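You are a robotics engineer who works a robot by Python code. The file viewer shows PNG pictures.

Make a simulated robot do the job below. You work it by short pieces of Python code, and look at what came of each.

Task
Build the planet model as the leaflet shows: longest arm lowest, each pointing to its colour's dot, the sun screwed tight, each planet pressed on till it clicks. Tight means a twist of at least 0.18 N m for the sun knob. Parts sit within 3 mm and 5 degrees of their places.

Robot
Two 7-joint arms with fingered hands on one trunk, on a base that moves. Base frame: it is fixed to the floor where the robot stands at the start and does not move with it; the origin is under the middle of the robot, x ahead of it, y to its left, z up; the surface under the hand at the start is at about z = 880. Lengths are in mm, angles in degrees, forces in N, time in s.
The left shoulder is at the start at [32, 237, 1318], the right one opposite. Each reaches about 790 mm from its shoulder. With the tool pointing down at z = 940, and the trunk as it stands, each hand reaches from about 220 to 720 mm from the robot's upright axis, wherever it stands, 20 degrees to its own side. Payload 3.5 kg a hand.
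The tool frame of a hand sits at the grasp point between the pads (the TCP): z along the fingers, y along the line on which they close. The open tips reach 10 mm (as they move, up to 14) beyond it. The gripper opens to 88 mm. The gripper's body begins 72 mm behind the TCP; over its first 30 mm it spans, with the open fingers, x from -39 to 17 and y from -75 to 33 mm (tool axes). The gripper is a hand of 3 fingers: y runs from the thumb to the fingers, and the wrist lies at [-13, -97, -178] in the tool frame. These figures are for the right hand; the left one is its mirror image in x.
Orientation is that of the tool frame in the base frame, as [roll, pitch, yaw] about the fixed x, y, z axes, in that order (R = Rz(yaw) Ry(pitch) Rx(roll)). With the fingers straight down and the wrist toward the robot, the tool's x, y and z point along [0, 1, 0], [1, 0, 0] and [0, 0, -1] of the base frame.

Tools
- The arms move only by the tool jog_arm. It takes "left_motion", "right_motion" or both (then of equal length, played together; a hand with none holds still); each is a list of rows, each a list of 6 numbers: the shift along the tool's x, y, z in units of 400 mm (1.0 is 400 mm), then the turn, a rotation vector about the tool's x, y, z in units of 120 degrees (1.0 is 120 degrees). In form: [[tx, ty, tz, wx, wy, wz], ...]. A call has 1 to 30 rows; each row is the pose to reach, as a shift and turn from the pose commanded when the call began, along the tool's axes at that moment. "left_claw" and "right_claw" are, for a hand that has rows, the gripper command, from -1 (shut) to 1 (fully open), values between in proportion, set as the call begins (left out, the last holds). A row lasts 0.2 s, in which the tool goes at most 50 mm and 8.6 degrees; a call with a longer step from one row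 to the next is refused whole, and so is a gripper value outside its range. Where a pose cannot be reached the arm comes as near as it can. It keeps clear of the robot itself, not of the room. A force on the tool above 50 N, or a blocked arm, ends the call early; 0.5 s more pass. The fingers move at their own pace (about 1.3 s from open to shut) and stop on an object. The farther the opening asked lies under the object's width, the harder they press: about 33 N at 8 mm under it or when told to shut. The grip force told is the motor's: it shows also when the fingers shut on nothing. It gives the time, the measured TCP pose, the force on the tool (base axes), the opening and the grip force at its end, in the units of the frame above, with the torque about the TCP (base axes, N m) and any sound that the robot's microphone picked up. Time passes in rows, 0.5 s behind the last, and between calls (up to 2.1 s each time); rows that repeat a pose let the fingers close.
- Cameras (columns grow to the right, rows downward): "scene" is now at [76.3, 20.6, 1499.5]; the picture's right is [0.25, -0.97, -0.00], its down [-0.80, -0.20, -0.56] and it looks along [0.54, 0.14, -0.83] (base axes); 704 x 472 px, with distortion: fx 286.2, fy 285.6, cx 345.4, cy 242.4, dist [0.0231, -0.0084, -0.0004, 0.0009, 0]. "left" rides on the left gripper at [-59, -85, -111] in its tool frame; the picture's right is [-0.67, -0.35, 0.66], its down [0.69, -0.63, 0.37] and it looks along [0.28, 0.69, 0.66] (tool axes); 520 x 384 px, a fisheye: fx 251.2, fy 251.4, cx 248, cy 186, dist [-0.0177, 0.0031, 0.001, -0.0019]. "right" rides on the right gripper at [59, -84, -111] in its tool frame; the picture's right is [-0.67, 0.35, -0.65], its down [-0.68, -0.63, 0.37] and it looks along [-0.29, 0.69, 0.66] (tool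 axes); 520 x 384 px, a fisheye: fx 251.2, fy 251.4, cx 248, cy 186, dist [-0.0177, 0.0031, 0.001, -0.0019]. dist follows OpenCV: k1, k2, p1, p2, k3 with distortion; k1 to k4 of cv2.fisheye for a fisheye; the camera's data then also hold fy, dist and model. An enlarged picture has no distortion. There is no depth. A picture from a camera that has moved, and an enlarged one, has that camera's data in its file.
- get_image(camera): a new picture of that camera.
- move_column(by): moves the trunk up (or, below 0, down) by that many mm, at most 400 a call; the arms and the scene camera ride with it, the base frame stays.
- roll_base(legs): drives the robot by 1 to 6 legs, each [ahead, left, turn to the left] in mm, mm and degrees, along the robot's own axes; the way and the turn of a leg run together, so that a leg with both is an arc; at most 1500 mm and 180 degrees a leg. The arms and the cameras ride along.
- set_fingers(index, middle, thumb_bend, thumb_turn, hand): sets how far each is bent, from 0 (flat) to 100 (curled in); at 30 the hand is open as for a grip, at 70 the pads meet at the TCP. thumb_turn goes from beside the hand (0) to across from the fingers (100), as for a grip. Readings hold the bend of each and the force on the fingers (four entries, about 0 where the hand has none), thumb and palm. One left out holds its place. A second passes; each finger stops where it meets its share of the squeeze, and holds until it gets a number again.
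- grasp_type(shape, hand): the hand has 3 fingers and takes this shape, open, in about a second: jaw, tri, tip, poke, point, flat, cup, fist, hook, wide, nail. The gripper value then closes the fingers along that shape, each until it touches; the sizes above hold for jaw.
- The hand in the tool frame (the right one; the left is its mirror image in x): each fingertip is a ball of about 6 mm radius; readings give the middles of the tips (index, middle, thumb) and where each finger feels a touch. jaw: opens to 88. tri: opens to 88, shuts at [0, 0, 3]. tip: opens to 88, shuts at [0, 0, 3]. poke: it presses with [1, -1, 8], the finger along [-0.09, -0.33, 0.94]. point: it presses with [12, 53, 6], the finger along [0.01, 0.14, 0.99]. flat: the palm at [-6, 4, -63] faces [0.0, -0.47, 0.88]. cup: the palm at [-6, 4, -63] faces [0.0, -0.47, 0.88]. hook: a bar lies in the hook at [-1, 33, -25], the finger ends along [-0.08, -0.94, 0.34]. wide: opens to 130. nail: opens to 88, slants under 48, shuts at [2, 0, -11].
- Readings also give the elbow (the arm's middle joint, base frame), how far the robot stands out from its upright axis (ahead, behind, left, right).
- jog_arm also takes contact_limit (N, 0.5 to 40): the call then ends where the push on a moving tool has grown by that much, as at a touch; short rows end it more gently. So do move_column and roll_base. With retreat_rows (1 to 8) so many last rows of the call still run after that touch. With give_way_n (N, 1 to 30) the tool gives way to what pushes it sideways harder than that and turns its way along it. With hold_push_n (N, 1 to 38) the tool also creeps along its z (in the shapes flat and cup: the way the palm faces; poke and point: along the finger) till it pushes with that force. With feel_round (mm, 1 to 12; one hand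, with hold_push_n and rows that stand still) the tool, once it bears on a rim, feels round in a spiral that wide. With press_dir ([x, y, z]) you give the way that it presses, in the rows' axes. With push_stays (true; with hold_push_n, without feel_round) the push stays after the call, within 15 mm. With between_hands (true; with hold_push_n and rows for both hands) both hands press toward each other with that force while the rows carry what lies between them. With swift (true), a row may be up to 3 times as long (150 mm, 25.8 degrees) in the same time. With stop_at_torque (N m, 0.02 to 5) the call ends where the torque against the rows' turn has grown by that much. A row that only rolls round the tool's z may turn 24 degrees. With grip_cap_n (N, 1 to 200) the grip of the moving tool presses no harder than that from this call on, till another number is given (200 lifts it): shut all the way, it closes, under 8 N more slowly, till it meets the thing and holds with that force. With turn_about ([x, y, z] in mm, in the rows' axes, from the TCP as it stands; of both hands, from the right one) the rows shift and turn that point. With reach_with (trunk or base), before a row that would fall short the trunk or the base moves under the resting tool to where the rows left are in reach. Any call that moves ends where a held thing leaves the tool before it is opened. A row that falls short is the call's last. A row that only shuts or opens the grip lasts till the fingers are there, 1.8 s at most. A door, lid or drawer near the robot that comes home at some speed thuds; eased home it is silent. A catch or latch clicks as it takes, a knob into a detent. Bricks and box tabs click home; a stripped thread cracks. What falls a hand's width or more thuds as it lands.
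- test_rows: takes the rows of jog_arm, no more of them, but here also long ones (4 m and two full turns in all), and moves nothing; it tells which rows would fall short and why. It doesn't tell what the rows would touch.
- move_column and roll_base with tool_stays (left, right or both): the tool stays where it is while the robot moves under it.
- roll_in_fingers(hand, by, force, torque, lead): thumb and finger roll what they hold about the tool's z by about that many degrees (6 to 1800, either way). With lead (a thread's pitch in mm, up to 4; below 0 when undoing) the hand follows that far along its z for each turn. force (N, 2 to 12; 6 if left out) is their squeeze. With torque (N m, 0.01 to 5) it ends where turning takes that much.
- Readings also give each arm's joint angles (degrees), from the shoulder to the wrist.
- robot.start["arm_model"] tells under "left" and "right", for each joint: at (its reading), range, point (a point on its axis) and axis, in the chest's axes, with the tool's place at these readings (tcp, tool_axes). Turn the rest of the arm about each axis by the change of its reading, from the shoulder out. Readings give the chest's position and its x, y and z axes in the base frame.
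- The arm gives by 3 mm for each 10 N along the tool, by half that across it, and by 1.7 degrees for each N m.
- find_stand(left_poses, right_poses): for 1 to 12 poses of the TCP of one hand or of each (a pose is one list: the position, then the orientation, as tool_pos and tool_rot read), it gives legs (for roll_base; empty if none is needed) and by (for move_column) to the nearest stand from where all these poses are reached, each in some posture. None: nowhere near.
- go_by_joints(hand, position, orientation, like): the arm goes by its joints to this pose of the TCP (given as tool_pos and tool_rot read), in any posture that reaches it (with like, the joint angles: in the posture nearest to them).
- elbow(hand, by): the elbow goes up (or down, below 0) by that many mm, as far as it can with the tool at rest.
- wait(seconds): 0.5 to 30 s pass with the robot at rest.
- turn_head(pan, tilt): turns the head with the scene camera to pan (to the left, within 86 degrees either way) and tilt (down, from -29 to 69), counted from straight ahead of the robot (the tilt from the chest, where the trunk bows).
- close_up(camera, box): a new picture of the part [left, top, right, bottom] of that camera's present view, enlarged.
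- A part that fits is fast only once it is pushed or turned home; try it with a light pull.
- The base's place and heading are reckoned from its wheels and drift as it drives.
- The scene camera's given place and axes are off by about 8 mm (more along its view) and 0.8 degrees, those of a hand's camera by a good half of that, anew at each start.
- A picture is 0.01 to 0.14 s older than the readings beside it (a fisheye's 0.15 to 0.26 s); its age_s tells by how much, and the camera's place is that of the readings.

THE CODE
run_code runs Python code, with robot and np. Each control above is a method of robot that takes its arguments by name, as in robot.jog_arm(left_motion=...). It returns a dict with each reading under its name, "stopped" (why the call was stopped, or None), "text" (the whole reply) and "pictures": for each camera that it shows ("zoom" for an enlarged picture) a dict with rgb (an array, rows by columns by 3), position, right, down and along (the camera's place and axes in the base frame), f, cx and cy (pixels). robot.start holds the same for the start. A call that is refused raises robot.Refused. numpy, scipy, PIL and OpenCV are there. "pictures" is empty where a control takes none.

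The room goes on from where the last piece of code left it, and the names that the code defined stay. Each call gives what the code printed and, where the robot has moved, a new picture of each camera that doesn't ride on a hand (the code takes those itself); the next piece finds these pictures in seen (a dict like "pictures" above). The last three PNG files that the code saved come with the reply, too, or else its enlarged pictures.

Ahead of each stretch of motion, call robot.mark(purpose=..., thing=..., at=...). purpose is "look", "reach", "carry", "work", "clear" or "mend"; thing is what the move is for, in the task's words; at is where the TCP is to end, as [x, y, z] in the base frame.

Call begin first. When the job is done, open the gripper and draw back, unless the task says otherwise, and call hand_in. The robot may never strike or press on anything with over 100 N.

Request:
begin()

```text
The code runs in /workdir/runs/start0.
clock: 0.0
left_tool_pos: [486.9, 233.1, 1208.9]
left_tool_rot: [-179.8, 0.1, 90.1]
left_force: [0.6, -0.3, 0.4]
left_torque: [0.0, -0.01, -0.01]
left_gripper_width: 87.6
left_finger_force: 0.2
left_shape: jaw
left_bend: [30.0, 30.0, 30.0, 97.0]
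left_finger forces: [0.0, 0.0, 0.0, 0.1, 0.0, 0.0]
left_fingertips: [[-4.9, 49.3, 1.9], [8.6, 50.1, 3.5], [-0.1, -50.4, 1.5]]
left_joint angles: [59.9, 65.1, -37.4, 115.6, 95.0, -107.9, 90.0]
left_elbow: [228.9, 467.0, 1292.2]
right_tool_pos: [426.0, -190.7, 1119.1]
right_tool_rot: [-179.9, 0.1, 90.1]
right_force: [-0.4, 0.7, -0.6]
right_torque: [0.02, 0.01, 0.01]
right_gripper_width: 87.9
right_finger_force: 0.0
right_shape: jaw
right_bend: [30.0, 30.0, 30.0, 97.0]
right_finger forces: [0.0, 0.1, 0.0, 0.0, 0.1, 0.0]
right_fingertips: [[5.8, 49.3, 2.3], [-9.0, 49.6, 3.3], [-0.2, -50.2, 1.4]]
right_joint angles: [28.3, -8.1, 5.8, 128.9, 57.9, -158.6, 64.4]
right_elbow: [172.2, -185.5, 1053.0]
trunk travel left (down, up): [-383.0, 72.0]
robot x, y, heading: [-0.4, -3.9, -0.2]
stands out: [550.0, 230.0, 540.0, 307.0]
chest position: [-22.5, 1.9, 1309.7]
chest axes: [[0.9999, 0.0, -0.017], [0.0, 1.0, -0.0009], [0.017, 0.0009, 0.9999]]
head pan, tilt: [14.2, 54.9]
at 0 s; pictures: scene
```

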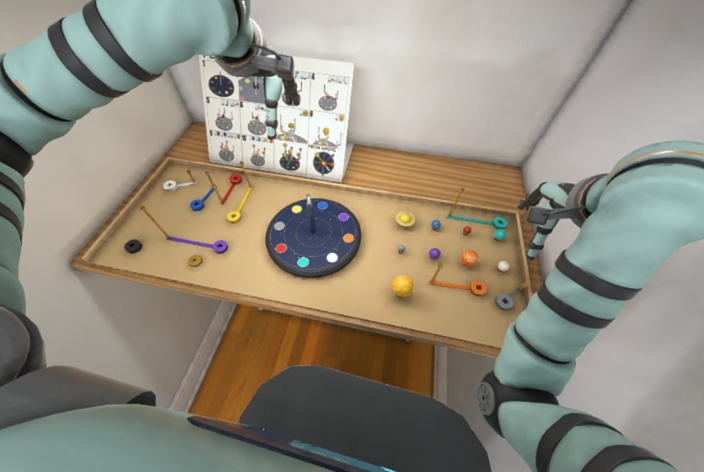

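```python
from PIL import Image
import cv2, json
print(robot.start.keys())
print({k:v for k,v in robot.start['pictures']['scene'].items() if k!='rgb'})
def save(p,name):
    Image.fromarray(p['rgb']).save(name)
Z={}
for n,b in dict(leaf=[190,45,370,190],left=[100,150,280,290],right=[370,180,550,330]).items():
    r=robot.close_up(camera='scene',box=b)
    p=r['pictures']['zoom'];Z[n]=p
    print(p['rgb'].shape,{k:v for k,v in p.items() if k!='rgb'})
    save(p,n+'.png')
print(robot.start['arm_model'])
```

```text
dict_keys(['stopped', 'text', 'clock', 'left_tool_pos', 'left_tool_rot', 'left_force', 'left_torque', 'left_gripper_width', 'left_finger_force', 'left_shape', 'left_bend', 'left_finger forces', 'left_fingertips', 'left_joint angles', 'left_elbow', 'right_tool_pos', 'right_tool_rot', 'right_force', 'right_torque', 'right_gripper_width', 'right_finger_force', 'right_shape', 'right_bend', 'right_finger forces', 'right_fingertips', 'right_joint angles', 'right_elbow', 'trunk travel left (down, up)', 'robot x, y, heading', 'stands out', 'chest position', 'chest axes', 'head pan, tilt', 'pictures', 'arm_model'])
{'position': array([  76.3,   20.6, 1499.5]), 'right': array([ 0.2459, -0.9693, -0.0034]), 'down': array([-0.8023, -0.2016, -0.5619]), 'along': array([ 0.5439,  0.1409, -0.8272]), 'f': 286.2, 'cx': 345.4, 'cy': 242.4, 'fy': 285.6, 'dist': array([ 0.0231, -0.0084, -0.0004,  0.0009,  0.    ]), 'model': 'radial', 'age_s': 0.105}
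(474, 704, 3) {'position': array([  76.3,   20.6, 1499.5]), 'right': array([ 0.2459, -0.9693, -0.0034]), 'down': array([-0.8023, -0.2016, -0.5619]), 'along': array([ 0.5439,  0.1409, -0.8272]), 'f': 943.5, 'cx': 566.2, 'cy': 645.3, 'age_s': 0.105}
(474, 704, 3) {'position': array([  76.3,   20.6, 1499.5]), 'right': array([ 0.2459, -0.9693, -0.0034]), 'down': array([-0.8023, -0.2016, -0.5619]), 'along': array([ 0.5439,  0.1409, -0.8272]), 'f': 968.8, 'cx': 873.5, 'cy': 312.2, 'age_s': 0.105}
(474, 704, 3) {'position': array([  76.3,   20.6, 1499.5]), 'right': array([ 0.2459, -0.9693, -0.0034]), 'down': array([-0.8023, -0.2016, -0.5619]), 'along': array([ 0.5439,  0.1409, -0.8272]), 'f': 903.4, 'cx': -6.0, 'cy': 196.9, 'age_s': 0.105}
{'left': {'at': [59.94, 65.11, -37.39, 115.63, 94.96, -107.95, 89.99], 'range': [[-66.0, 170.0], [-23.0, 147.0], [-147.0, 147.0], [2.0, 144.0], [-164.0, 164.0], [-164.0, 164.0], [-172.0, 172.0]], 'point': [[37.3, 171.9, 1.3], [54.6, 236.3, 10.9], [107.0, 309.4, 1.9], [252.0, 464.6, -9.8], [318.9, 403.8, 22.2], [408.2, 243.7, 87.0], [442.0, 243.7, 43.7]], 'axis': [[0.0006, -0.9551, -0.2963], [0.4993, -0.2565, 0.8276], [-0.5802, -0.8084, 0.0995], [0.2081, -0.2652, -0.9415], [-0.459, 0.8235, -0.3334], [-0.9903, -0.001, -0.1392], [-0.6158, -0.001, 0.7879]], 'slides': [False, False, False, False, False, False, False], 'tcp': [508.2, 231.2, -89.1], 'tool_axes': [[-0.0009, 1.0, 0.0006], [0.9999, 0.0009, 0.0177], [0.0177, 0.0006, -0.9998]]}, 'right': {'at': [28.28, -8.11, 5.85, 128.94, 57.86, -158.64, 64.36], 'range': [[-66.0, 170.0], [-23.0, 147.0], [-147.0, 147.0], [2.0, 144.0], [-164.0, 164.0], [-164.0, 164.0], [-172.0, 172.0]], 'point': [[37.3, -174.1, 1.0], [46.8, -240.8, 3.3], [85.6, -225.1, -76.8], [202.2, -187.4, -250.7], [267.1, -189.9, -180.2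], [350.0, -205.1, -5.0], [383.8, -205.1, -48.3]], 'axis': [[-0.0006, -0.9556, 0.2947], [-0.8797, -0.1396, -0.4545], [0.4301, 0.1737, -0.8859], [0.112, -0.984, -0.1386], [0.4263, -0.0784, 0.9012], [0.923, -0.3752, 0.0857], [0.6152, 0.0002, -0.7884]], 'slides': [False, False, False, False, False, False, False], 'tcp': [449.9, -192.4, -181.1], 'tool_axes': [[0.0005, 1.0, 0.0006], [0.9999, -0.0005, 0.0169], [0.0169, 0.0006, -0.9999]]}}
at 0 s; pictures: leaf.png, left.png, right.png
```

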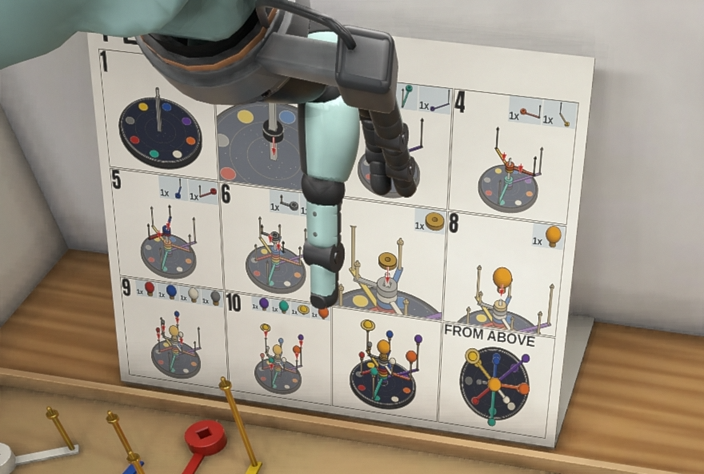

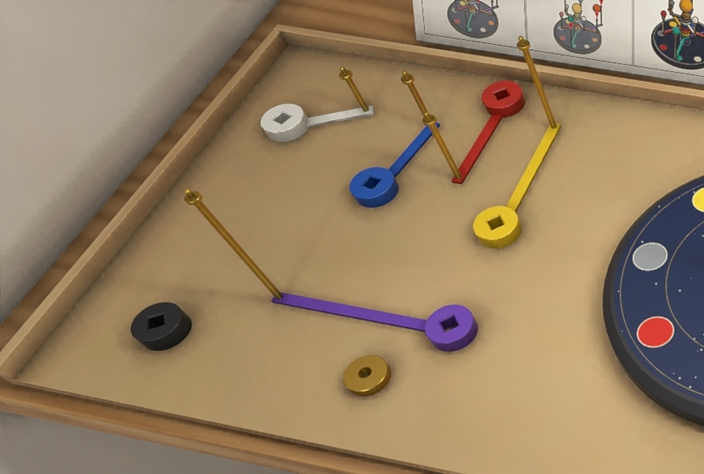

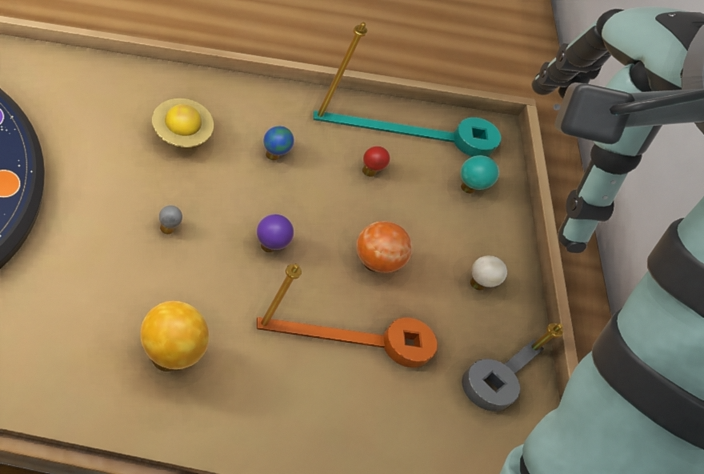

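```python
def zoom(cam,b,name=None):
    r=robot.close_up(camera=cam,box=b)
    p=r['pictures']['zoom']
    if name: save(p,name+'.png'); Z[name]=p
    return p
def img(cam,name=None):
    r=robot.get_image(camera=cam)
    p=r['pictures'][cam]
    if name: save(p,name+'.png'); Z[name]=p
    return p
a=img('left','L0'); b=img('right','R0')
print({k:v for k,v in a.items() if k!='rgb'})
zoom('scene',[255,170,375,285],'base')
```

```text
{'position': array([ 400.4,  173.6, 1318.7]), 'right': array([-0.3499, -0.6715, -0.6532]), 'down': array([-0.6306,  0.6845, -0.3659]), 'along': array([ 0.6928,  0.2838, -0.6629]), 'f': 251.2, 'cx': 248.0, 'cy': 186.0, 'fy': 251.4, 'dist': array([-0.0177,  0.0031,  0.001 , -0.0019]), 'model': 'fisheye', 'age_s': 0.175}
at 0 s; pictures: L0.png, R0.png, base.png
```

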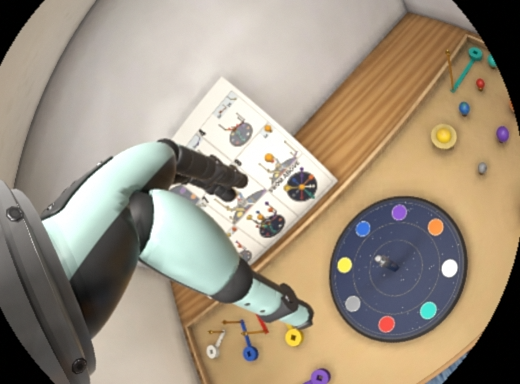

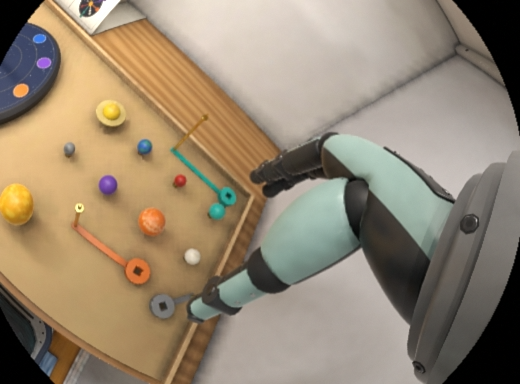

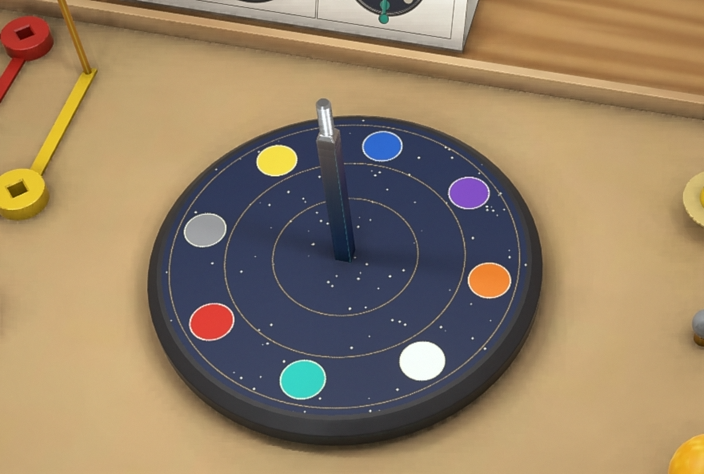

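```python
zoom('scene',[200,55,280,115],'l1')
zoom('scene',[275,62,360,122],'l2')
zoom('scene',[200,100,290,170],'l3')
```

```text
at 0 s; pictures: l1.png, l2.png, l3.png
```

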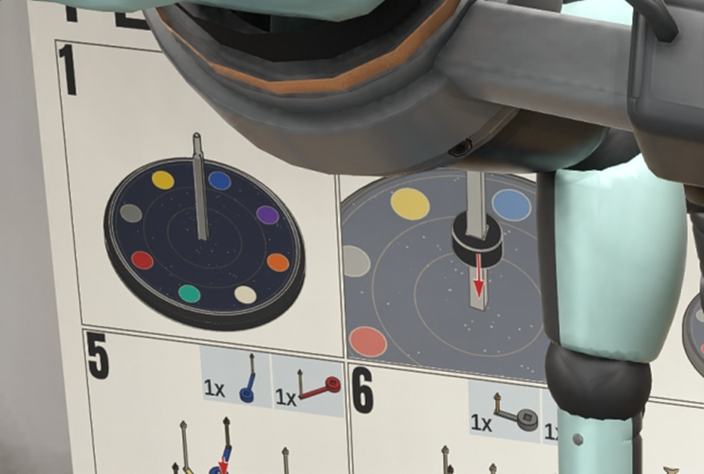

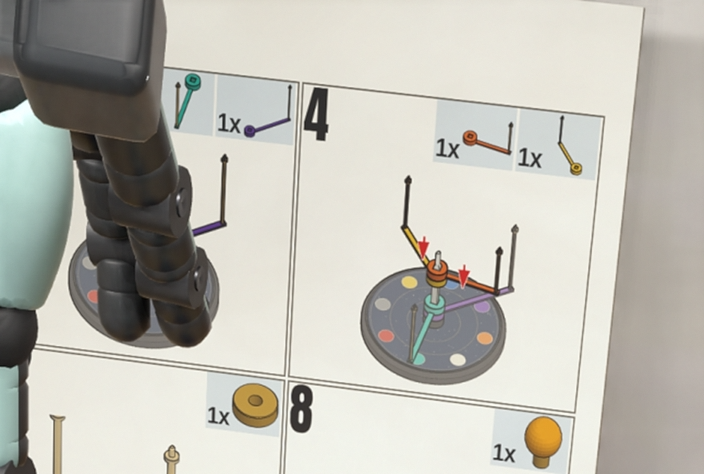

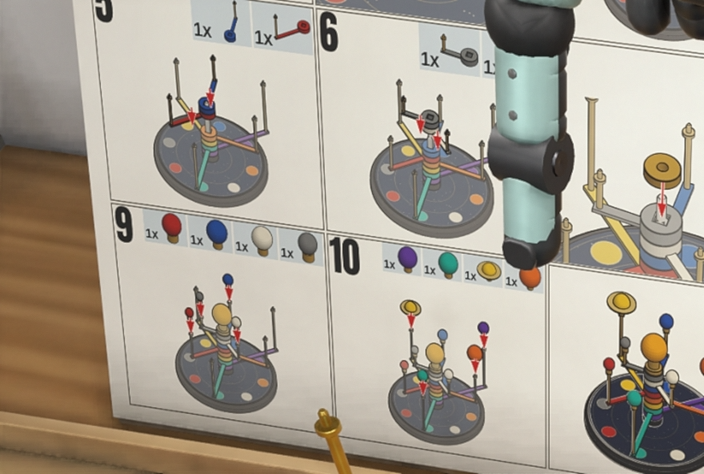

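```python
zoom('scene',[265,105,355,185],'l4')
zoom('scene',[205,130,280,175],'l5')
zoom('left',[170,70,340,260],'l6')
```

```text
at 0 s; pictures: l4.png, l5.png, l6.png
```

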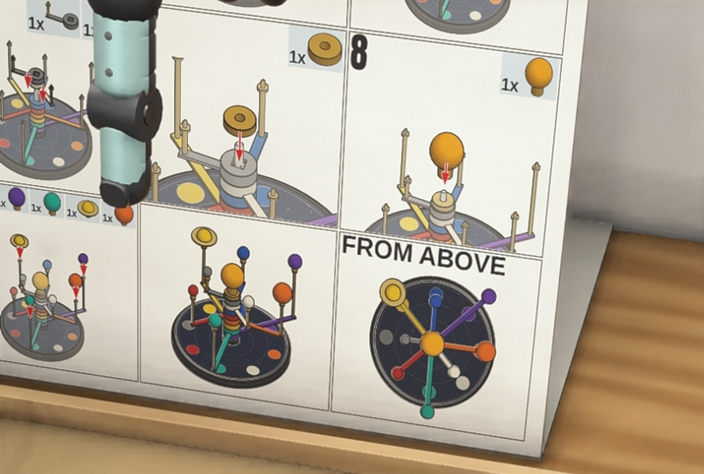

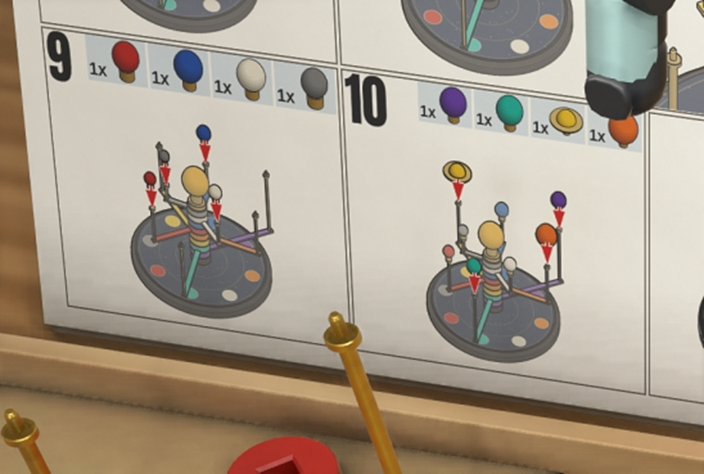

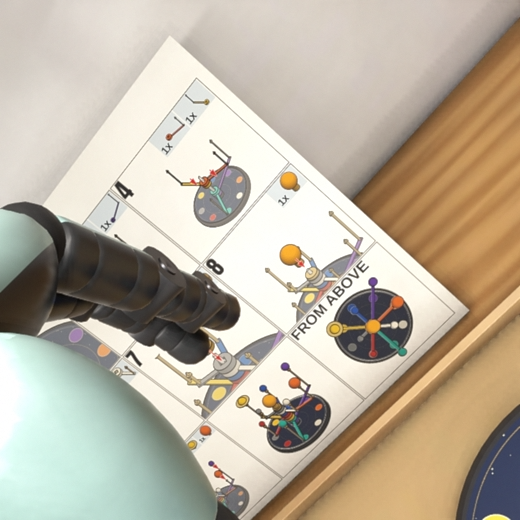

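```python
from scipy.spatial.transform import Rotation as Rot
from scipy.optimize import least_squares
np.set_printoptions(precision=2,suppress=True,linewidth=160)
def camR(p):
    M=np.stack([p['right'],p['down'],p['along']],1).astype(float)
    U,_,V=np.linalg.svd(M); return U@V
def ray(p,u,v):
    m=p.get('model')
    fx=p['f'];fy=p.get('fy',fx)
    K=np.array([[fx,0,p['cx']],[0,fy,p['cy']],[0,0,1.]])
    pt=np.array([[[u,v]]],float)
    if m=='fisheye': x,y=cv2.fisheye.undistortPoints(pt,K,np.array(p['dist'],float))[0,0]
    elif m=='radial': x,y=cv2.undistortPoints(pt,K,np.array(p['dist'],float))[0,0]
    else: x,y=(u-p['cx'])/fx,(v-p['cy'])/fy
    d=camR(p)@np.array([x,y,1.]); return np.array(p['position'],float),d/np.linalg.norm(d)
def onz(p,u,v,z):
    o,d=ray(p,u,v); return o+d*(z-o[2])/d[2]
def proj(p,P):
    P=np.atleast_2d(np.array(P,float)); c=(P-p['position'])@camR(p)
    m=p.get('model');fx=p['f'];fy=p.get('fy',fx)
    K=np.array([[fx,0,p['cx']],[0,fy,p['cy']],[0,0,1.]])
    if m=='fisheye': return cv2.fisheye.projectPoints(c[None],np.zeros(3),np.zeros(3),K,np.array(p['dist'],float))[0][0]
    if m=='radial': return cv2.projectPoints(c,np.zeros(3),np.zeros(3),K,np.array(p['dist'],float))[0][:,0]
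    return np.stack([fx*c[:,0]/c[:,2]+p['cx'],fy*c[:,1]/c[:,2]+p['cy']],1)
def tri(rays):
    A=np.zeros((3,3));b=np.zeros(3)
    for o,d in rays:
        M=np.eye(3)-np.outer(d,d);A+=M;b+=M@o
    P=np.linalg.solve(A,b)
    return P,[np.linalg.norm(np.cross(P-o,d)) for o,d in rays]
zoom('scene',[255,185,372,280],'sb')
zoom('left',[325,190,475,345],'lb')
zoom('scene',[285,185,345,245],'sp')
for n in ['sb','lb','sp']: print({k:v for k,v in Z[n].items() if k!='rgb'},Z[n]['rgb'].shape)
```

```text
{'position': array([  76.3,   20.6, 1499.5]), 'right': array([ 0.25, -0.97, -0.  ]), 'down': array([-0.8 , -0.2 , -0.56]), 'along': array([ 0.54,  0.14, -0.83]), 'f': 1425.0, 'cx': 510.6, 'cy': 285.9, 'age_s': 0.105} (474, 704, 3)
{'position': array([ 400.4,  173.6, 1318.7]), 'right': array([-0.35, -0.67, -0.65]), 'down': array([-0.63,  0.68, -0.37]), 'along': array([ 0.69,  0.28, -0.66]), 'f': 244.3, 'cx': -4.1, 'cy': -4.1, 'age_s': 0.175} (520, 520, 3)
{'position': array([  76.3,   20.6, 1499.5]), 'right': array([ 0.25, -0.97, -0.  ]), 'down': array([-0.8 , -0.2 , -0.56]), 'along': array([ 0.54,  0.14, -0.83]), 'f': 2256.6, 'cx': 591.6, 'cy': 452.9, 'age_s': 0.105} (474, 704, 3)
at 0 s; pictures: sb.png, lb.png, sp.png
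```

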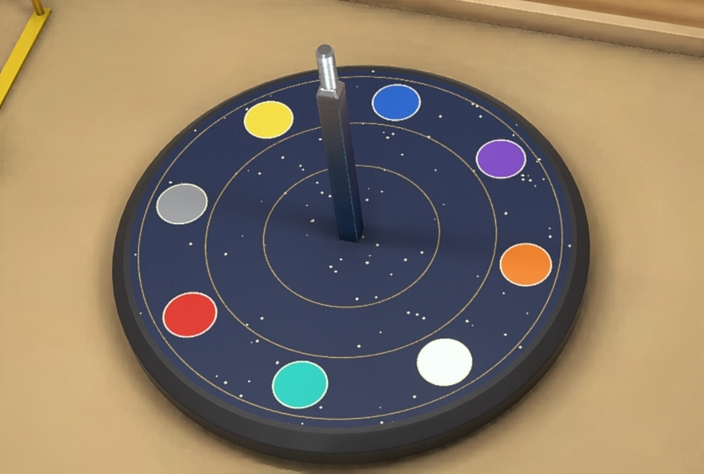

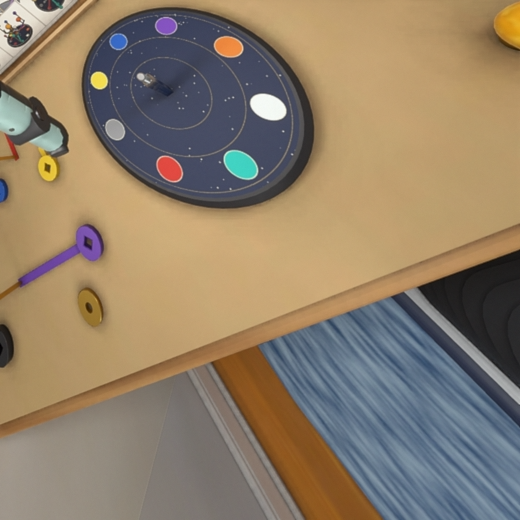

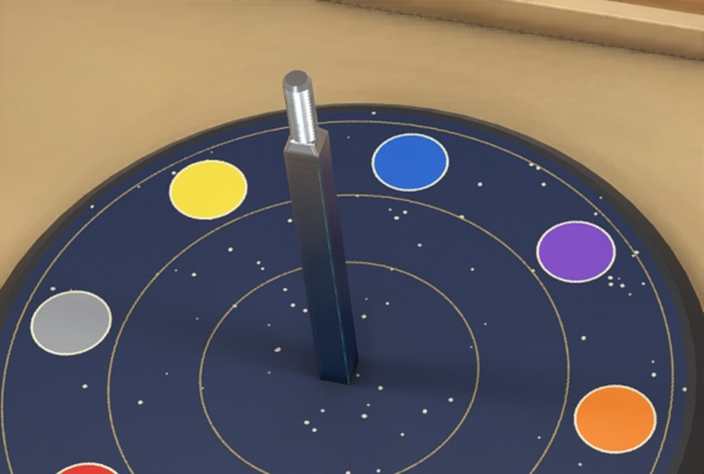

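```python
FULL={'scene':robot.start['pictures']['scene'],'left':Z['L0'],'right':Z['R0']}
zoom('left',[350,225,420,295],'lp')
zoom('left',[335,200,455,325],'lb')
def blob(p,u,v,tol=30):
    im=cv2.GaussianBlur(p['rgb'],(3,3),0).astype(float)
    c=im[int(v)-1:int(v)+2,int(u)-1:int(u)+2].mean((0,1))
    m=(np.linalg.norm(im-c,axis=2)<tol).astype(np.uint8)
    n,l=cv2.connectedComponents(m)
    k=l[int(v),int(u)]
    ys,xs=np.nonzero(l==k)
    return xs.mean(),ys.mean(),len(xs)
sd=dict(yellow=(268,119),blue=(396,102),purple=(501,159),orange=(525,264),white=(444,362),teal=(300,384),red=(190,314),grey=(182,203))
for k,(u,v) in sd.items():
    b=blob(Z['sb'],u,v,45); sd[k]=b[:2]; print(k,np.array(b),onz(Z['sb'],b[0],b[1],895))
zoom('right',[0,15,80,125],'rb')
```

```text
yellow [ 268.16  119.24 1177.  ] [549.71 282.27 895.  ]
blue [ 395.88  101.96 1093.  ] [579.26 216.88 895.  ]
purple [ 500.55  158.47 1252.  ] [553.97 149.57 895.  ]
orange [ 525.29  264.09 1449.  ] [488.88 119.54 895.  ]
white [ 444.09  361.74 1895.  ] [421.77 144.33 895.  ]
teal [ 299.54  384.2  1709.  ] [392.12 209.57 895.  ]
red [ 189.3   314.39 1555.  ] [417.23 277.08 895.  ]
grey [ 181.8   202.75 1471.  ] [483.04 307.23 895.  ]
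at 0 s; pictures: lp.png, lb.png, rb.png
```

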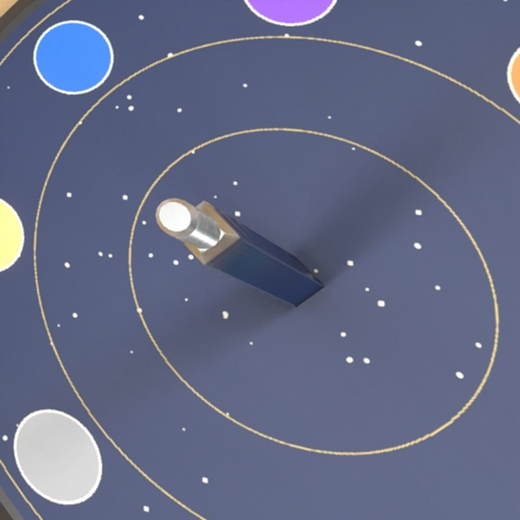

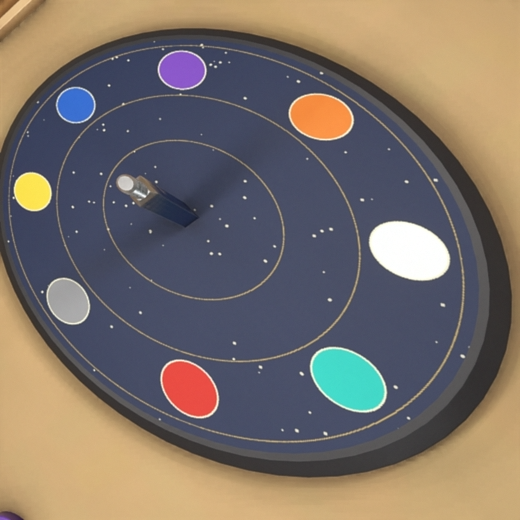

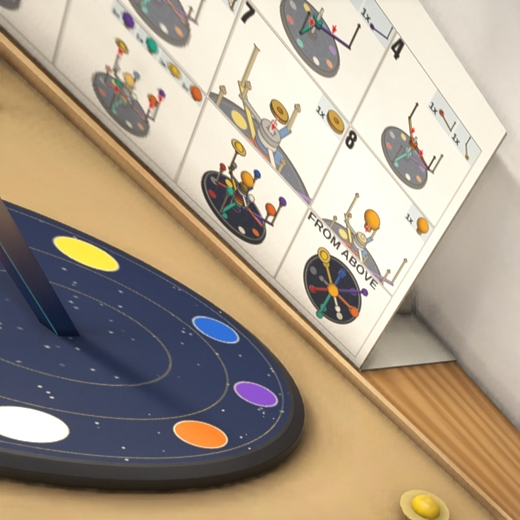

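```python
ld=dict(yellow=(33,191),blue=(75,104),purple=(182,69),orange=(321,116),white=(409,250),teal=(348,379),red=(189,388),grey=(68,301))
rd=dict(yellow=(85,253),blue=(215,329),purple=(255,393),orange=(200,434))
for k,(u,v) in ld.items():
    b=blob(Z['lb'],u,v,45); ld[k]=b[:2]
    rs=[ray(Z['sb'],*sd[k]),ray(Z['lb'],*ld[k])]
    P,e=tri(rs); print(k,P,np.array(e))
    if k in rd:
        rd[k]=blob(Z['rb'],*rd[k],45)[:2]
        P,e=tri(rs+[ray(Z['rb'],*rd[k])]); print('   3:',P,np.array(e))
print(tri([ray(Z['sp'],297,78),ray(Z['lp'],174,216)]))
zoom('scene',[385,180,520,260],'sr1')
zoom('right',[55,85,255,245],'rr1')
zoom('scene',[385,240,530,320],'sr2')
```

```text
yellow [516.35 260.74 938.79] [2.73 2.73]
   3: [524.03 264.96 921.67] [5.88 3.09 3.12]
blue [543.42 201.6  938.94] [1.22 1.22]
   3: [551.53 203.57 922.78] [4.95 2.22 3.  ]
purple [523.45 140.87 934.05] [0.48 0.48]
   3: [528.2  140.62 923.33] [3.66 1.46 2.41]
orange [465.57 113.33 929.79] [0.65 0.65]
   3: [467.96 112.6  922.91] [2.7  1.25 1.72]
white [403.99 136.39 927.49] [1.5 1.5]
teal [376.19 196.98 927.36] [2.65 2.65]
red [398.77 258.97 929.24] [3.58 3.58]
grey [457.7  285.07 933.78] [3.71 3.71]
(array([ 460.6 ,  198.87, 1063.06]), [np.float64(0.9034785361177329), np.float64(0.903478536117741)])
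at 0 s; pictures: sr1.png, rr1.png, sr2.png
```

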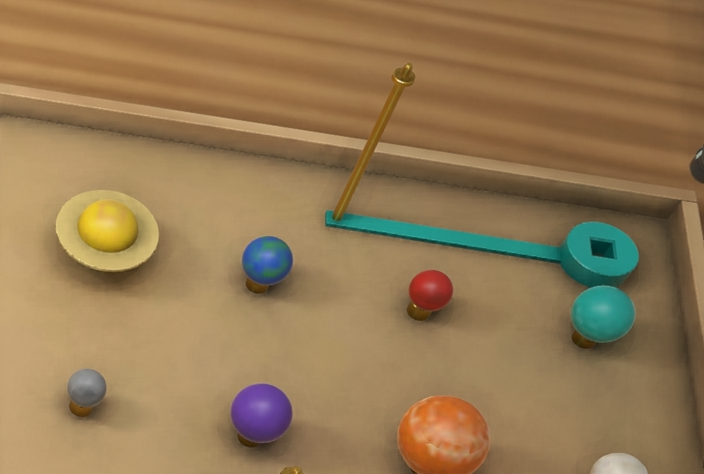

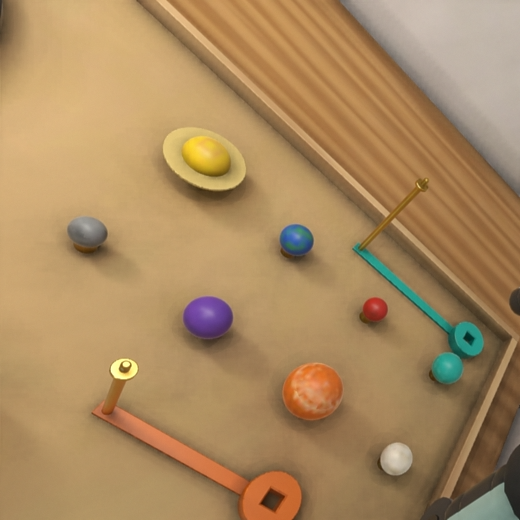

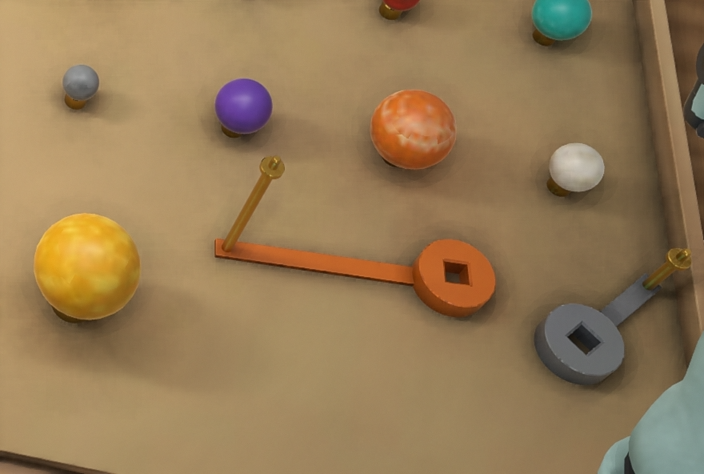

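```python
def zoomat(cam,P,half,full=None,name=None):
    """zoom round 3D point P, half = half field in mm"""
    full=full or img(cam)
    P=np.array(P,float)
    d=P-full['position'];d/=np.linalg.norm(d)
    a=np.cross(d,[0.3,0.2,1]);a/=np.linalg.norm(a);b=np.cross(d,a)
    t=np.linspace(0,2*np.pi,16)
    uv=proj(full,P+half*(np.cos(t)[:,None]*a+np.sin(t)[:,None]*b))
    H,W=full['rgb'].shape[:2]
    lo=uv.min(0);hi=uv.max(0)
    box=[max(0,int(lo[0])),max(0,int(lo[1])),min(W,int(hi[0])+1),min(H,int(hi[1])+1)]
    return zoom(cam,box,name)
zoom('scene',[150,160,267,238],'sl1')
zoom('scene',[115,200,240,280],'sl2')
zoom('left',[195,295,340,384],'ll1')
```

```text
at 0 s; pictures: sl1.png, sl2.png, ll1.png
```

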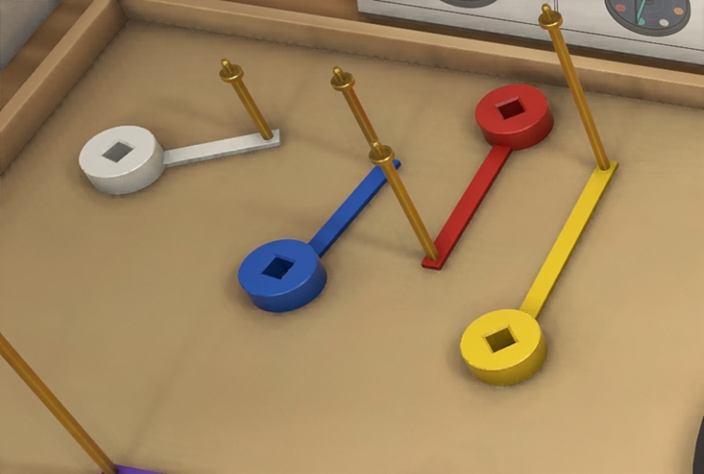

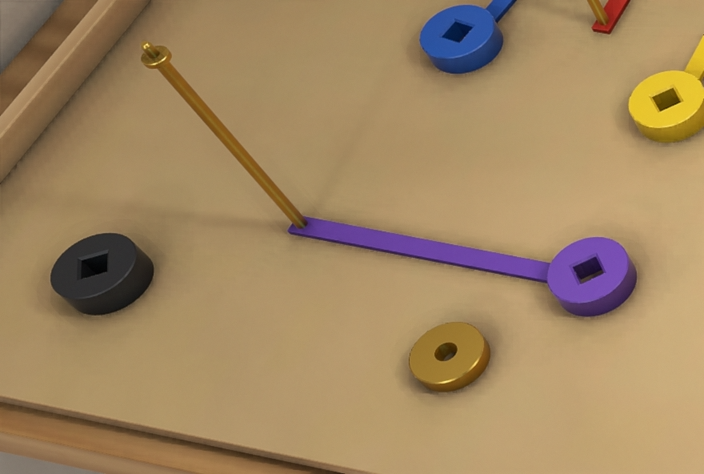

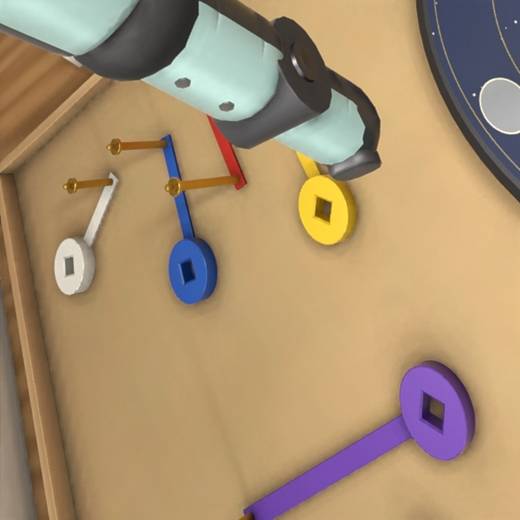

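```python
def pose(r,h):
    return np.array(r[h+'_tool_pos'],float),Rot.from_euler('xyz',r[h+'_tool_rot'],degrees=True).as_matrix()
S=robot.start
def draw(p,polys,name=None,pts=(),scale=1):
    im=p['rgb'].copy()
    if scale!=1: im=cv2.resize(im,None,fx=scale,fy=scale,interpolation=cv2.INTER_CUBIC)
    for P in polys:
        uv=(proj(p,P)+0.5)*scale-0.5
        cv2.polylines(im,[np.round(uv*16).astype(np.int32)],False,(0,255,0),1,cv2.LINE_AA,4)
    for P in pts:
        uv=(proj(p,P)[0]+0.5)*scale-0.5
        cv2.drawMarker(im,tuple(int(round(x)) for x in uv),(255,0,255),cv2.MARKER_CROSS,9,1)
    if name: Image.fromarray(im).save(name+'.png')
    return im
def sph(p,C,r,n=40):
    C=np.array(C,float);d=C-p['position'];L=np.linalg.norm(d);d/=L
    a=np.cross(d,[0.3,0.2,1]);a/=np.linalg.norm(a);b=np.cross(d,a)
    t=np.linspace(0,2*np.pi,n)
    return C-d*r*r/L+r*np.sqrt(1-r*r/L/L)*(np.cos(t)[:,None]*a+np.sin(t)[:,None]*b)
def tips(r,h):
    p,R=pose(r,h); return p+np.array(r[h+'_fingertips'])@R.T
def tile(ims,name,cols=2):
    H=max(i.shape[0] for i in ims);W=max(i.shape[1] for i in ims)
    rows=(len(ims)+cols-1)//cols
    o=np.zeros((rows*H,cols*W,3),np.uint8)
    for k,i in enumerate(ims): o[(k//cols)*H:(k//cols)*H+i.shape[0],(k%cols)*W:(k%cols)*W+i.shape[1]]=i
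    Image.fromarray(o).save(name+'.png')
ims=[]
for h in ['left','right']:
    T=tips(S,h)
    p=zoomat('scene',T.mean(0),75,FULL['scene']);Z['st'+h]=p
    ims.append(draw(p,[sph(p,t,6) for t in T]))
tile(ims,'t1')
ims=[]
for h in ['left','right']:
    T=tips(S,h)
    for j,c in enumerate([T[:2].mean(0),T[2]]):
        p=zoomat(h,c,25,FULL[h]);Z['ht'+h+str(j)]=p
        ims.append(draw(p,[sph(p,t,6) for t in T]))
tile(ims,'t2')
```

```text
at 0 s; pictures: t1.png, t2.png
```

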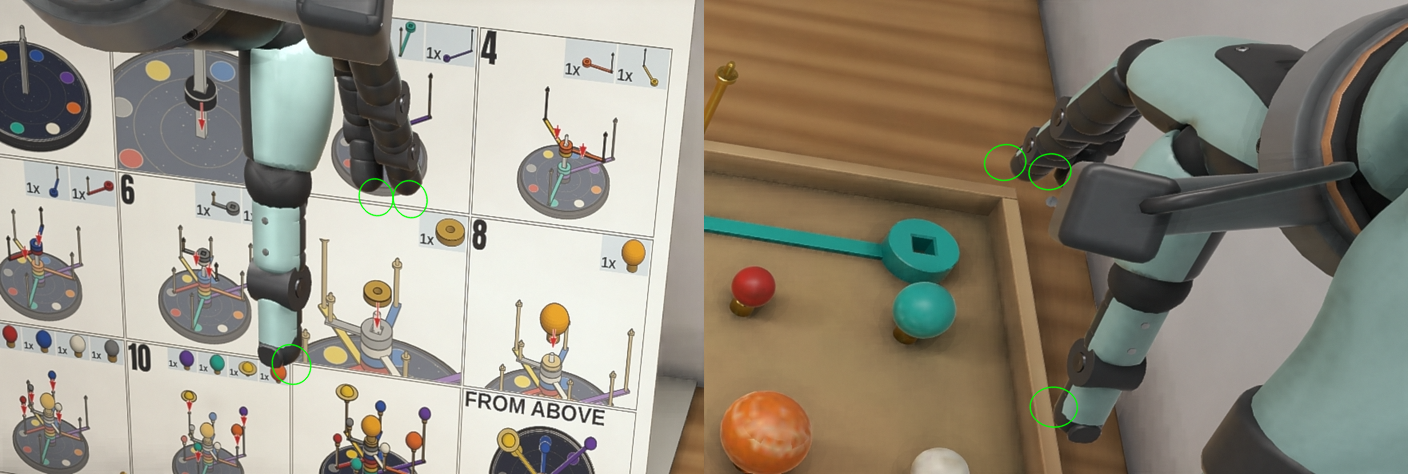

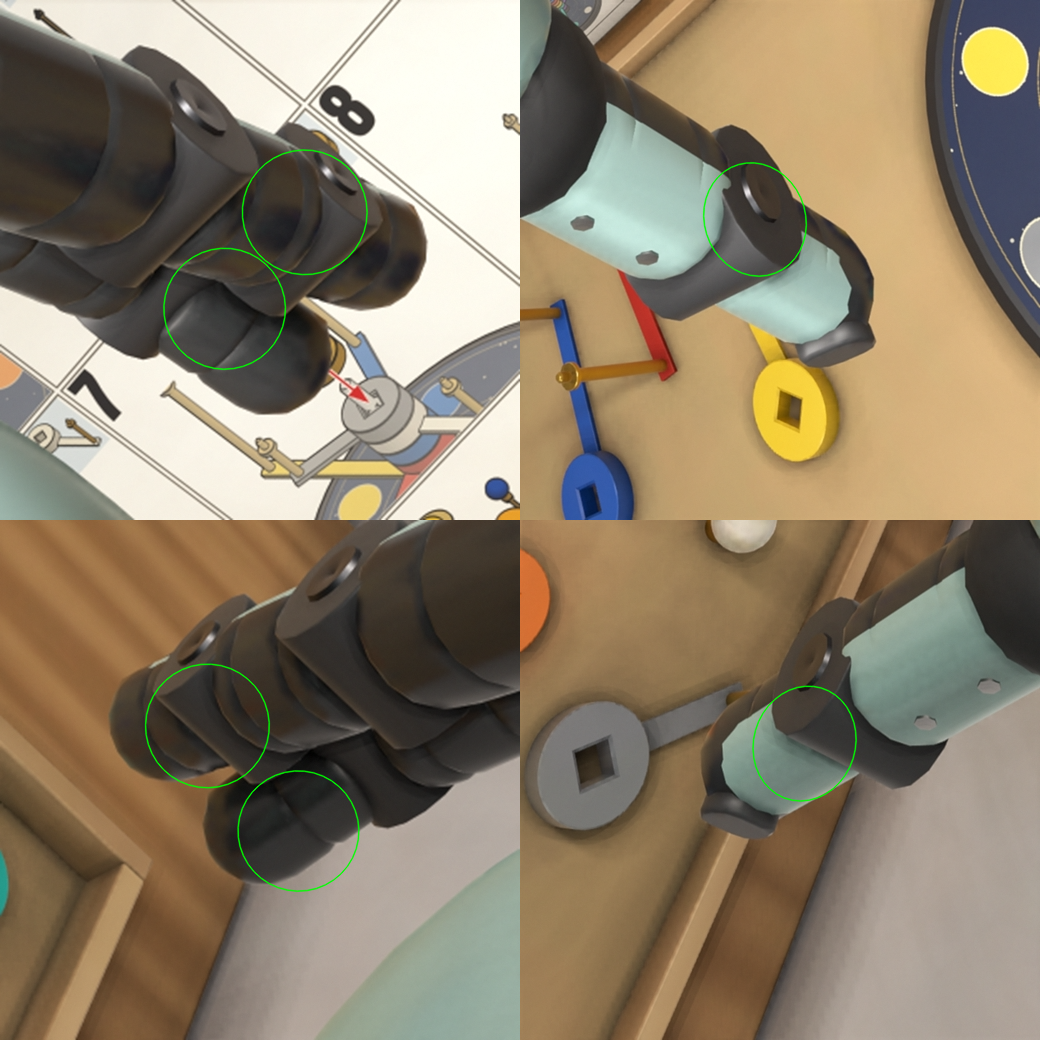

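```python
OBS=[]
def camray(p,u,v):
    o,d=ray(p,u,v); return camR(p).T@d
def addobs(cam,p,name,u,v,sig=1.5):
    OBS.append(dict(cam=cam,o=np.array(p['position'],float),R=camR(p),d=camray(p,u,v),name=name,sig=np.hypot(sig/p['f'],0.0006)))
for k in sd:
    addobs('scene',Z['sb'],'dot_'+k,*sd[k],0.5); addobs('left',Z['lb'],'dot_'+k,*ld[k],0.7)
for k in rd: addobs('right',Z['rb'],'dot_'+k,*rd[k],0.7)
addobs('scene',Z['sp'],'top',297,78);addobs('left',Z['lp'],'top',174,216)
def addm(cam,n,**kw):
    for k,v in kw.items(): addobs(cam,Z[n],k,*v)
addm('scene','sl1',hub_white=(118,151),hub_blue=(277,266),hub_red=(510,108),hub_yellow=(501,340),tip_white=(225,62),tip_blue=(337,70),tip_red=(377,146))
addm('scene','sl2',hub_purple=(587,268))
addm('left','ll1',hub_white=(69,265),hub_blue=(187,272),hub_yellow=(323,209),hub_purple=(433,412),tip_white=(65,187),tip_blue=(108,147),tip_red=(169,187))
addm('scene','sr1',pl_yellow=(108,225),pl_blue=(267,260),pl_red=(431,290),pl_teal=(603,313),pl_grey=(87,387),pl_purple=(261,412),hub_teal=(603,247),tip_teal=(409,66))
addm('right','rr1',pl_yellow=(206,156),pl_blue=(296,240),pl_red=(375,309),pl_teal=(447,368),pl_grey=(87,232),pl_purple=(208,317),pl_orange=(313,391),pl_white=(396,459),hub_teal=(468,338),tip_teal=(425,180),tip_orange=(126,365),hub_orange=(273,498))
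addm('scene','sr2',pl_orange=(413,129),pl_white=(577,167),hub_orange=(456,272),hub_grey=(584,339),tip_orange=(274,160))
addobs('right',Z['htright1'],'hub_grey',75,243)
FIX=[]
def addfix(cam,p,P,u,v,sigmm):
    FIX.append(dict(cam=cam,o=np.array(p['position'],float),R=camR(p),d=camray(p,u,v),P=np.array(P),sig=sigmm/np.linalg.norm(P-p['position'])))
TL=tips(S,'left');TR=tips(S,'right')
addfix('left',Z['htleft0'],TL[0],370,255,1);addfix('left',Z['htleft0'],TL[1],265,352,1);addfix('left',Z['htleft1'],TL[2],295,305,1.5)
addfix('right',Z['htright0'],TR[0],168,200,1);addfix('right',Z['htright0'],TR[1],264,302,1);addfix('right',Z['htright1'],TR[2],240,260,1.5)
addfix('scene',Z['stleft'],TL[0],402,176,1.5);addfix('scene',Z['stleft'],TL[1],368,173,1.5);addfix('scene',Z['stleft'],TL[2],279,343,2)
addfix('scene',Z['stright'],TR[0],333,163,2);addfix('scene',Z['stright'],TR[2],380,418,2)
DOT=['blue','yellow','grey','red','teal','white','orange','purple']
CAMS=['scene','left','right']
CAL={c:np.zeros(6) for c in CAMS}
PT={}
G=dict(cx=465.,cy=200.,zb=920.,rd=85.,a0=2.,ztop=1050.,zh=910.)
def fpos(name,g,pt):
    if name.startswith('dot_'):
        a=np.radians(g['a0']+45*DOT.index(name[4:]))
        return np.array([g['cx']+g['rd']*np.cos(a),g['cy']+g['rd']*np.sin(a),g['zb']])
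    if name=='top': return np.array([g['cx'],g['cy'],g['ztop']])
    if name.startswith('hub_'): return np.array([pt[name][0],pt[name][1],g['zh']])
    if name.startswith('star'): return np.array([pt[name][0],pt[name][1],g['zb']])
    return pt[name]
PRI=[]
def BA(verbose=True):
    names=sorted({o['name'] for o in OBS if not(o['name'].startswith('dot_') or o['name']=='top')})
    for n in names:
        if n not in PT:
            rs=[(o['o'],o['R']@o['d']) for o in OBS if o['name']==n]
            PT[n]=tri(rs)[0] if len(rs)>1 else rs[0][0]+rs[0][1]*(910-rs[0][0][2])/rs[0][1][2]
    gk=list(G)
    x0=np.concatenate([CAL[c] for c in CAMS]+[[G[k] for k in gk]]+[PT[n] for n in names])
    def un(x):
        cal={c:x[6*i:6*i+6] for i,c in enumerate(CAMS)}
        g=dict(zip(gk,x[18:18+len(gk)]));b=18+len(gk)
        pt={n:x[b+3*i:b+3*i+3] for i,n in enumerate(names)}
        return cal,g,pt
    def res(x):
        cal,g,pt=un(x);out=[]
        dR={c:Rot.from_rotvec(np.radians(cal[c][3:])).as_matrix() for c in CAMS}
        for o in OBS+FIX:
            P=o['P'] if 'P' in o else fpos(o['name'],g,pt)
            c=dR[o['cam']].T@(o['R'].T@(P-o['o'])-cal[o['cam']][:3]);c=c/np.linalg.norm(c)
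            out.append((c-o['d'])/o['sig'])
        for c in CAMS:
            s=np.array([5,5,7,.5,.5,.5]) if c=='scene' else np.array([3,3,4,.3,.3,.3])
            out.append(cal[c]/s)
        out.append([(pt[n][2]-PT[n][2])*1e-3 for n in names])
        for k,v,s in PRI: out.append([(g[k]-v)/s])
        return np.concatenate(out)
    r=least_squares(res,x0,loss='soft_l1',f_scale=2)
    cal,g,pt=un(r.x)
    CAL.update({c:v.copy() for c,v in cal.items()});G.update(g)
    for n in names: PT[n]=fpos(n,g,pt).copy()
    cov=np.linalg.inv(r.jac.T@r.jac);sd_=np.sqrt(np.diag(cov))
    if verbose:
        for i,c in enumerate(CAMS): print(c,CAL[c],sd_[6*i:6*i+6])
        print({k:(round(float(G[k]),2),round(float(sd_[18+i]),2)) for i,k in enumerate(gk)})
        e=np.linalg.norm(res(r.x)[:3*len(OBS+FIX)].reshape(-1,3),axis=1)
        print('rms',np.sqrt((e**2).mean()),[( (OBS+FIX)[i]['cam'],(OBS+FIX)[i].get('name'),round(e[i],1)) for i in np.argsort(-e)[:6]])
BA()
for n in PT: print(n,PT[n])
```

```text
scene [-2.04 -1.06 16.7  -0.04  0.35 -0.35] [2.04 2.   1.41 0.18 0.17 0.13]
left [-4.45 -4.2   8.46 -0.11 -0.28  0.22] [0.8  0.78 1.98 0.18 0.16 0.15]
right [ 3.26  0.11  5.82 -0.03  0.23  0.27] [0.94 0.95 1.99 0.22 0.22 0.15]
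{'cx': (476.01, 1.82), 'cy': (204.22, 1.1), 'zb': (909.86, 3.11), 'rd': (89.19, 0.52), 'a0': (2.29, 0.18), 'ztop': (1041.93, 2.55), 'zh': (898.78, 3.57)}
rms 0.35102963730566145 [('left', None, np.float64(1.4)), ('scene', None, np.float64(1.1)), ('left', None, np.float64(0.9)), ('right', None, np.float64(0.8)), ('left', None, np.float64(0.7)), ('right', None, np.float64(0.7))]
hub_blue [493.49 542.77 898.78]
hub_grey [ 409.88 -252.65  898.78]
hub_orange [ 429.45 -197.3   898.78]
hub_purple [385.84 416.6  898.78]
hub_red [612.3  488.19 898.78]
hub_teal [ 635.82 -252.63  898.78]
hub_white [539.66 653.05 898.78]
hub_yellow [480.17 426.62 898.78]
pl_blue [578.21 -89.99 907.68]
pl_grey [484.89 -15.93 905.17]
pl_orange [ 491.45 -171.75  914.7 ]
pl_purple [488.36 -93.58 909.45]
pl_red [ 582.07 -168.31  905.06]
pl_teal [ 585.51 -246.48  908.44]
pl_white [ 494.39 -249.81  907.58]
pl_yellow [574.37 -11.91 914.75]
tip_blue [570.5  534.95 948.52]
tip_orange [420.65 -95.56 971.55]
tip_red [523.04 484.52 959.08]
tip_teal [ 627.05 -125.06  999.73]
tip_white [572.39 597.57 937.26]
at 0 s; pictures: none, as the robot has not moved
```

```python
from scipy.ndimage import map_coordinates, gaussian_filter
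def cor(cam,p):
    q=dict(p);R=camR(p);c=CAL[cam]
    q['position']=np.array(p['position'],float)+R@c[:3]
    R2=R@Rot.from_rotvec(np.radians(c[3:])).as_matrix()
    q['right'],q['down'],q['along']=R2.T
    q['raw']=p;q['cam']=cam
    return q
def zc(cam,P,half,full=None):
    full=full or img(cam)
    return cor(cam,zoomat(cam,P,half,cor(cam,full)))
def circ(C,r,R=np.eye(3),a0=0,a1=360,n=48):
    t=np.radians(np.linspace(a0,a1,n))
    return np.array(C)+r*(np.cos(t)[:,None]*R[:,0]+np.sin(t)[:,None]*R[:,1])
def seg(A,B,n=8,m=0.12):
    t=np.linspace(m,1-m,n)[:,None]; return np.array(A)*(1-t)+np.array(B)*t
def sq(C,w,ang,R=np.eye(3)):
    c=[np.array(C)+R@(w/np.sqrt(2)*np.array([np.cos(a),np.sin(a),0])) for a in np.radians(ang+45+90*np.arange(5))]
    return [seg(c[i],c[i+1]) for i in range(4)]
def efit(pics,model,x0,ranges=(8,4,2.5,2),prior=None,minc=2.0):
    """model(x,p)-> list of 3D polylines"""
    x=np.array(x0,float);x00=x.copy()
    ims=[gaussian_filter(p['rgb'].astype(float),(1,1,0)) for p in pics]
    for rg in ranges:
        T=[]
        for p,im in zip(pics,ims):
            L=model(x,p);uv=[proj(p,l) for l in L]
            tn=np.concatenate([np.gradient(u,axis=0) for u in uv]);uv=np.concatenate(uv)
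            tn/=np.linalg.norm(tn,axis=1)[:,None]+1e-9;nr=np.stack([-tn[:,1],tn[:,0]],1)
            s=np.arange(-rg-0.5,rg+0.6,0.25)
            Q=uv[:,None]+s[None,:,None]*nr[:,None]
            V=np.stack([map_coordinates(im[...,c],[Q[...,1],Q[...,0]],order=1,mode='nearest') for c in range(3)],-1)
            g=np.linalg.norm(V[:,4:]-V[:,:-4],axis=2);s2=s[2:-2]
            k=(g*np.exp(-0.5*(s2/rg)**2)).argmax(1);gm=g[np.arange(len(k)),k]
            H,W=im.shape[:2]
            w=(gm>minc)*(k>0)*(k<len(s2)-1)*(uv[:,0]>2)*(uv[:,0]<W-3)*(uv[:,1]>2)*(uv[:,1]<H-3)*np.minimum(1,gm/10)
            T.append((uv+s2[k][:,None]*nr,nr,w))
        def res(y):
            o=[((np.concatenate([proj(p,l) for l in model(y,p)])-t)*nr).sum(1)*w for p,(t,nr,w) in zip(pics,T)]
            o.append((y-x00)/(np.array(prior) if prior is not None else 100))
            return np.concatenate(o)
        r=least_squares(res,x,loss='cauchy',f_scale=max(0.5,rg/5));x=r.x
    e=res(x)[:-len(x)]
    return x,float(np.median(np.abs(e[e!=0])))
ims=[]
for n in ['purple','yellow','orange','grey']:
    p=zc('scene',PT['hub_'+n],45,FULL['scene']); Z['sh'+n]=p
    ims.append(draw(p,[circ(PT['hub_'+n],20)],pts=[PT['hub_'+n]]))
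tile(ims,'t1')
ims=[]
for c,n in [('left','purple'),('left','yellow'),('right','orange'),('right','teal')]:
    p=zc(c,PT['hub_'+n],35,FULL[c]); Z['hh'+n]=p
    ims.append(draw(p,[circ(PT['hub_'+n],20)],pts=[PT['hub_'+n]]))
tile(ims,'t2')
```

```text
at 0 s; pictures: t1.png, t2.png
```

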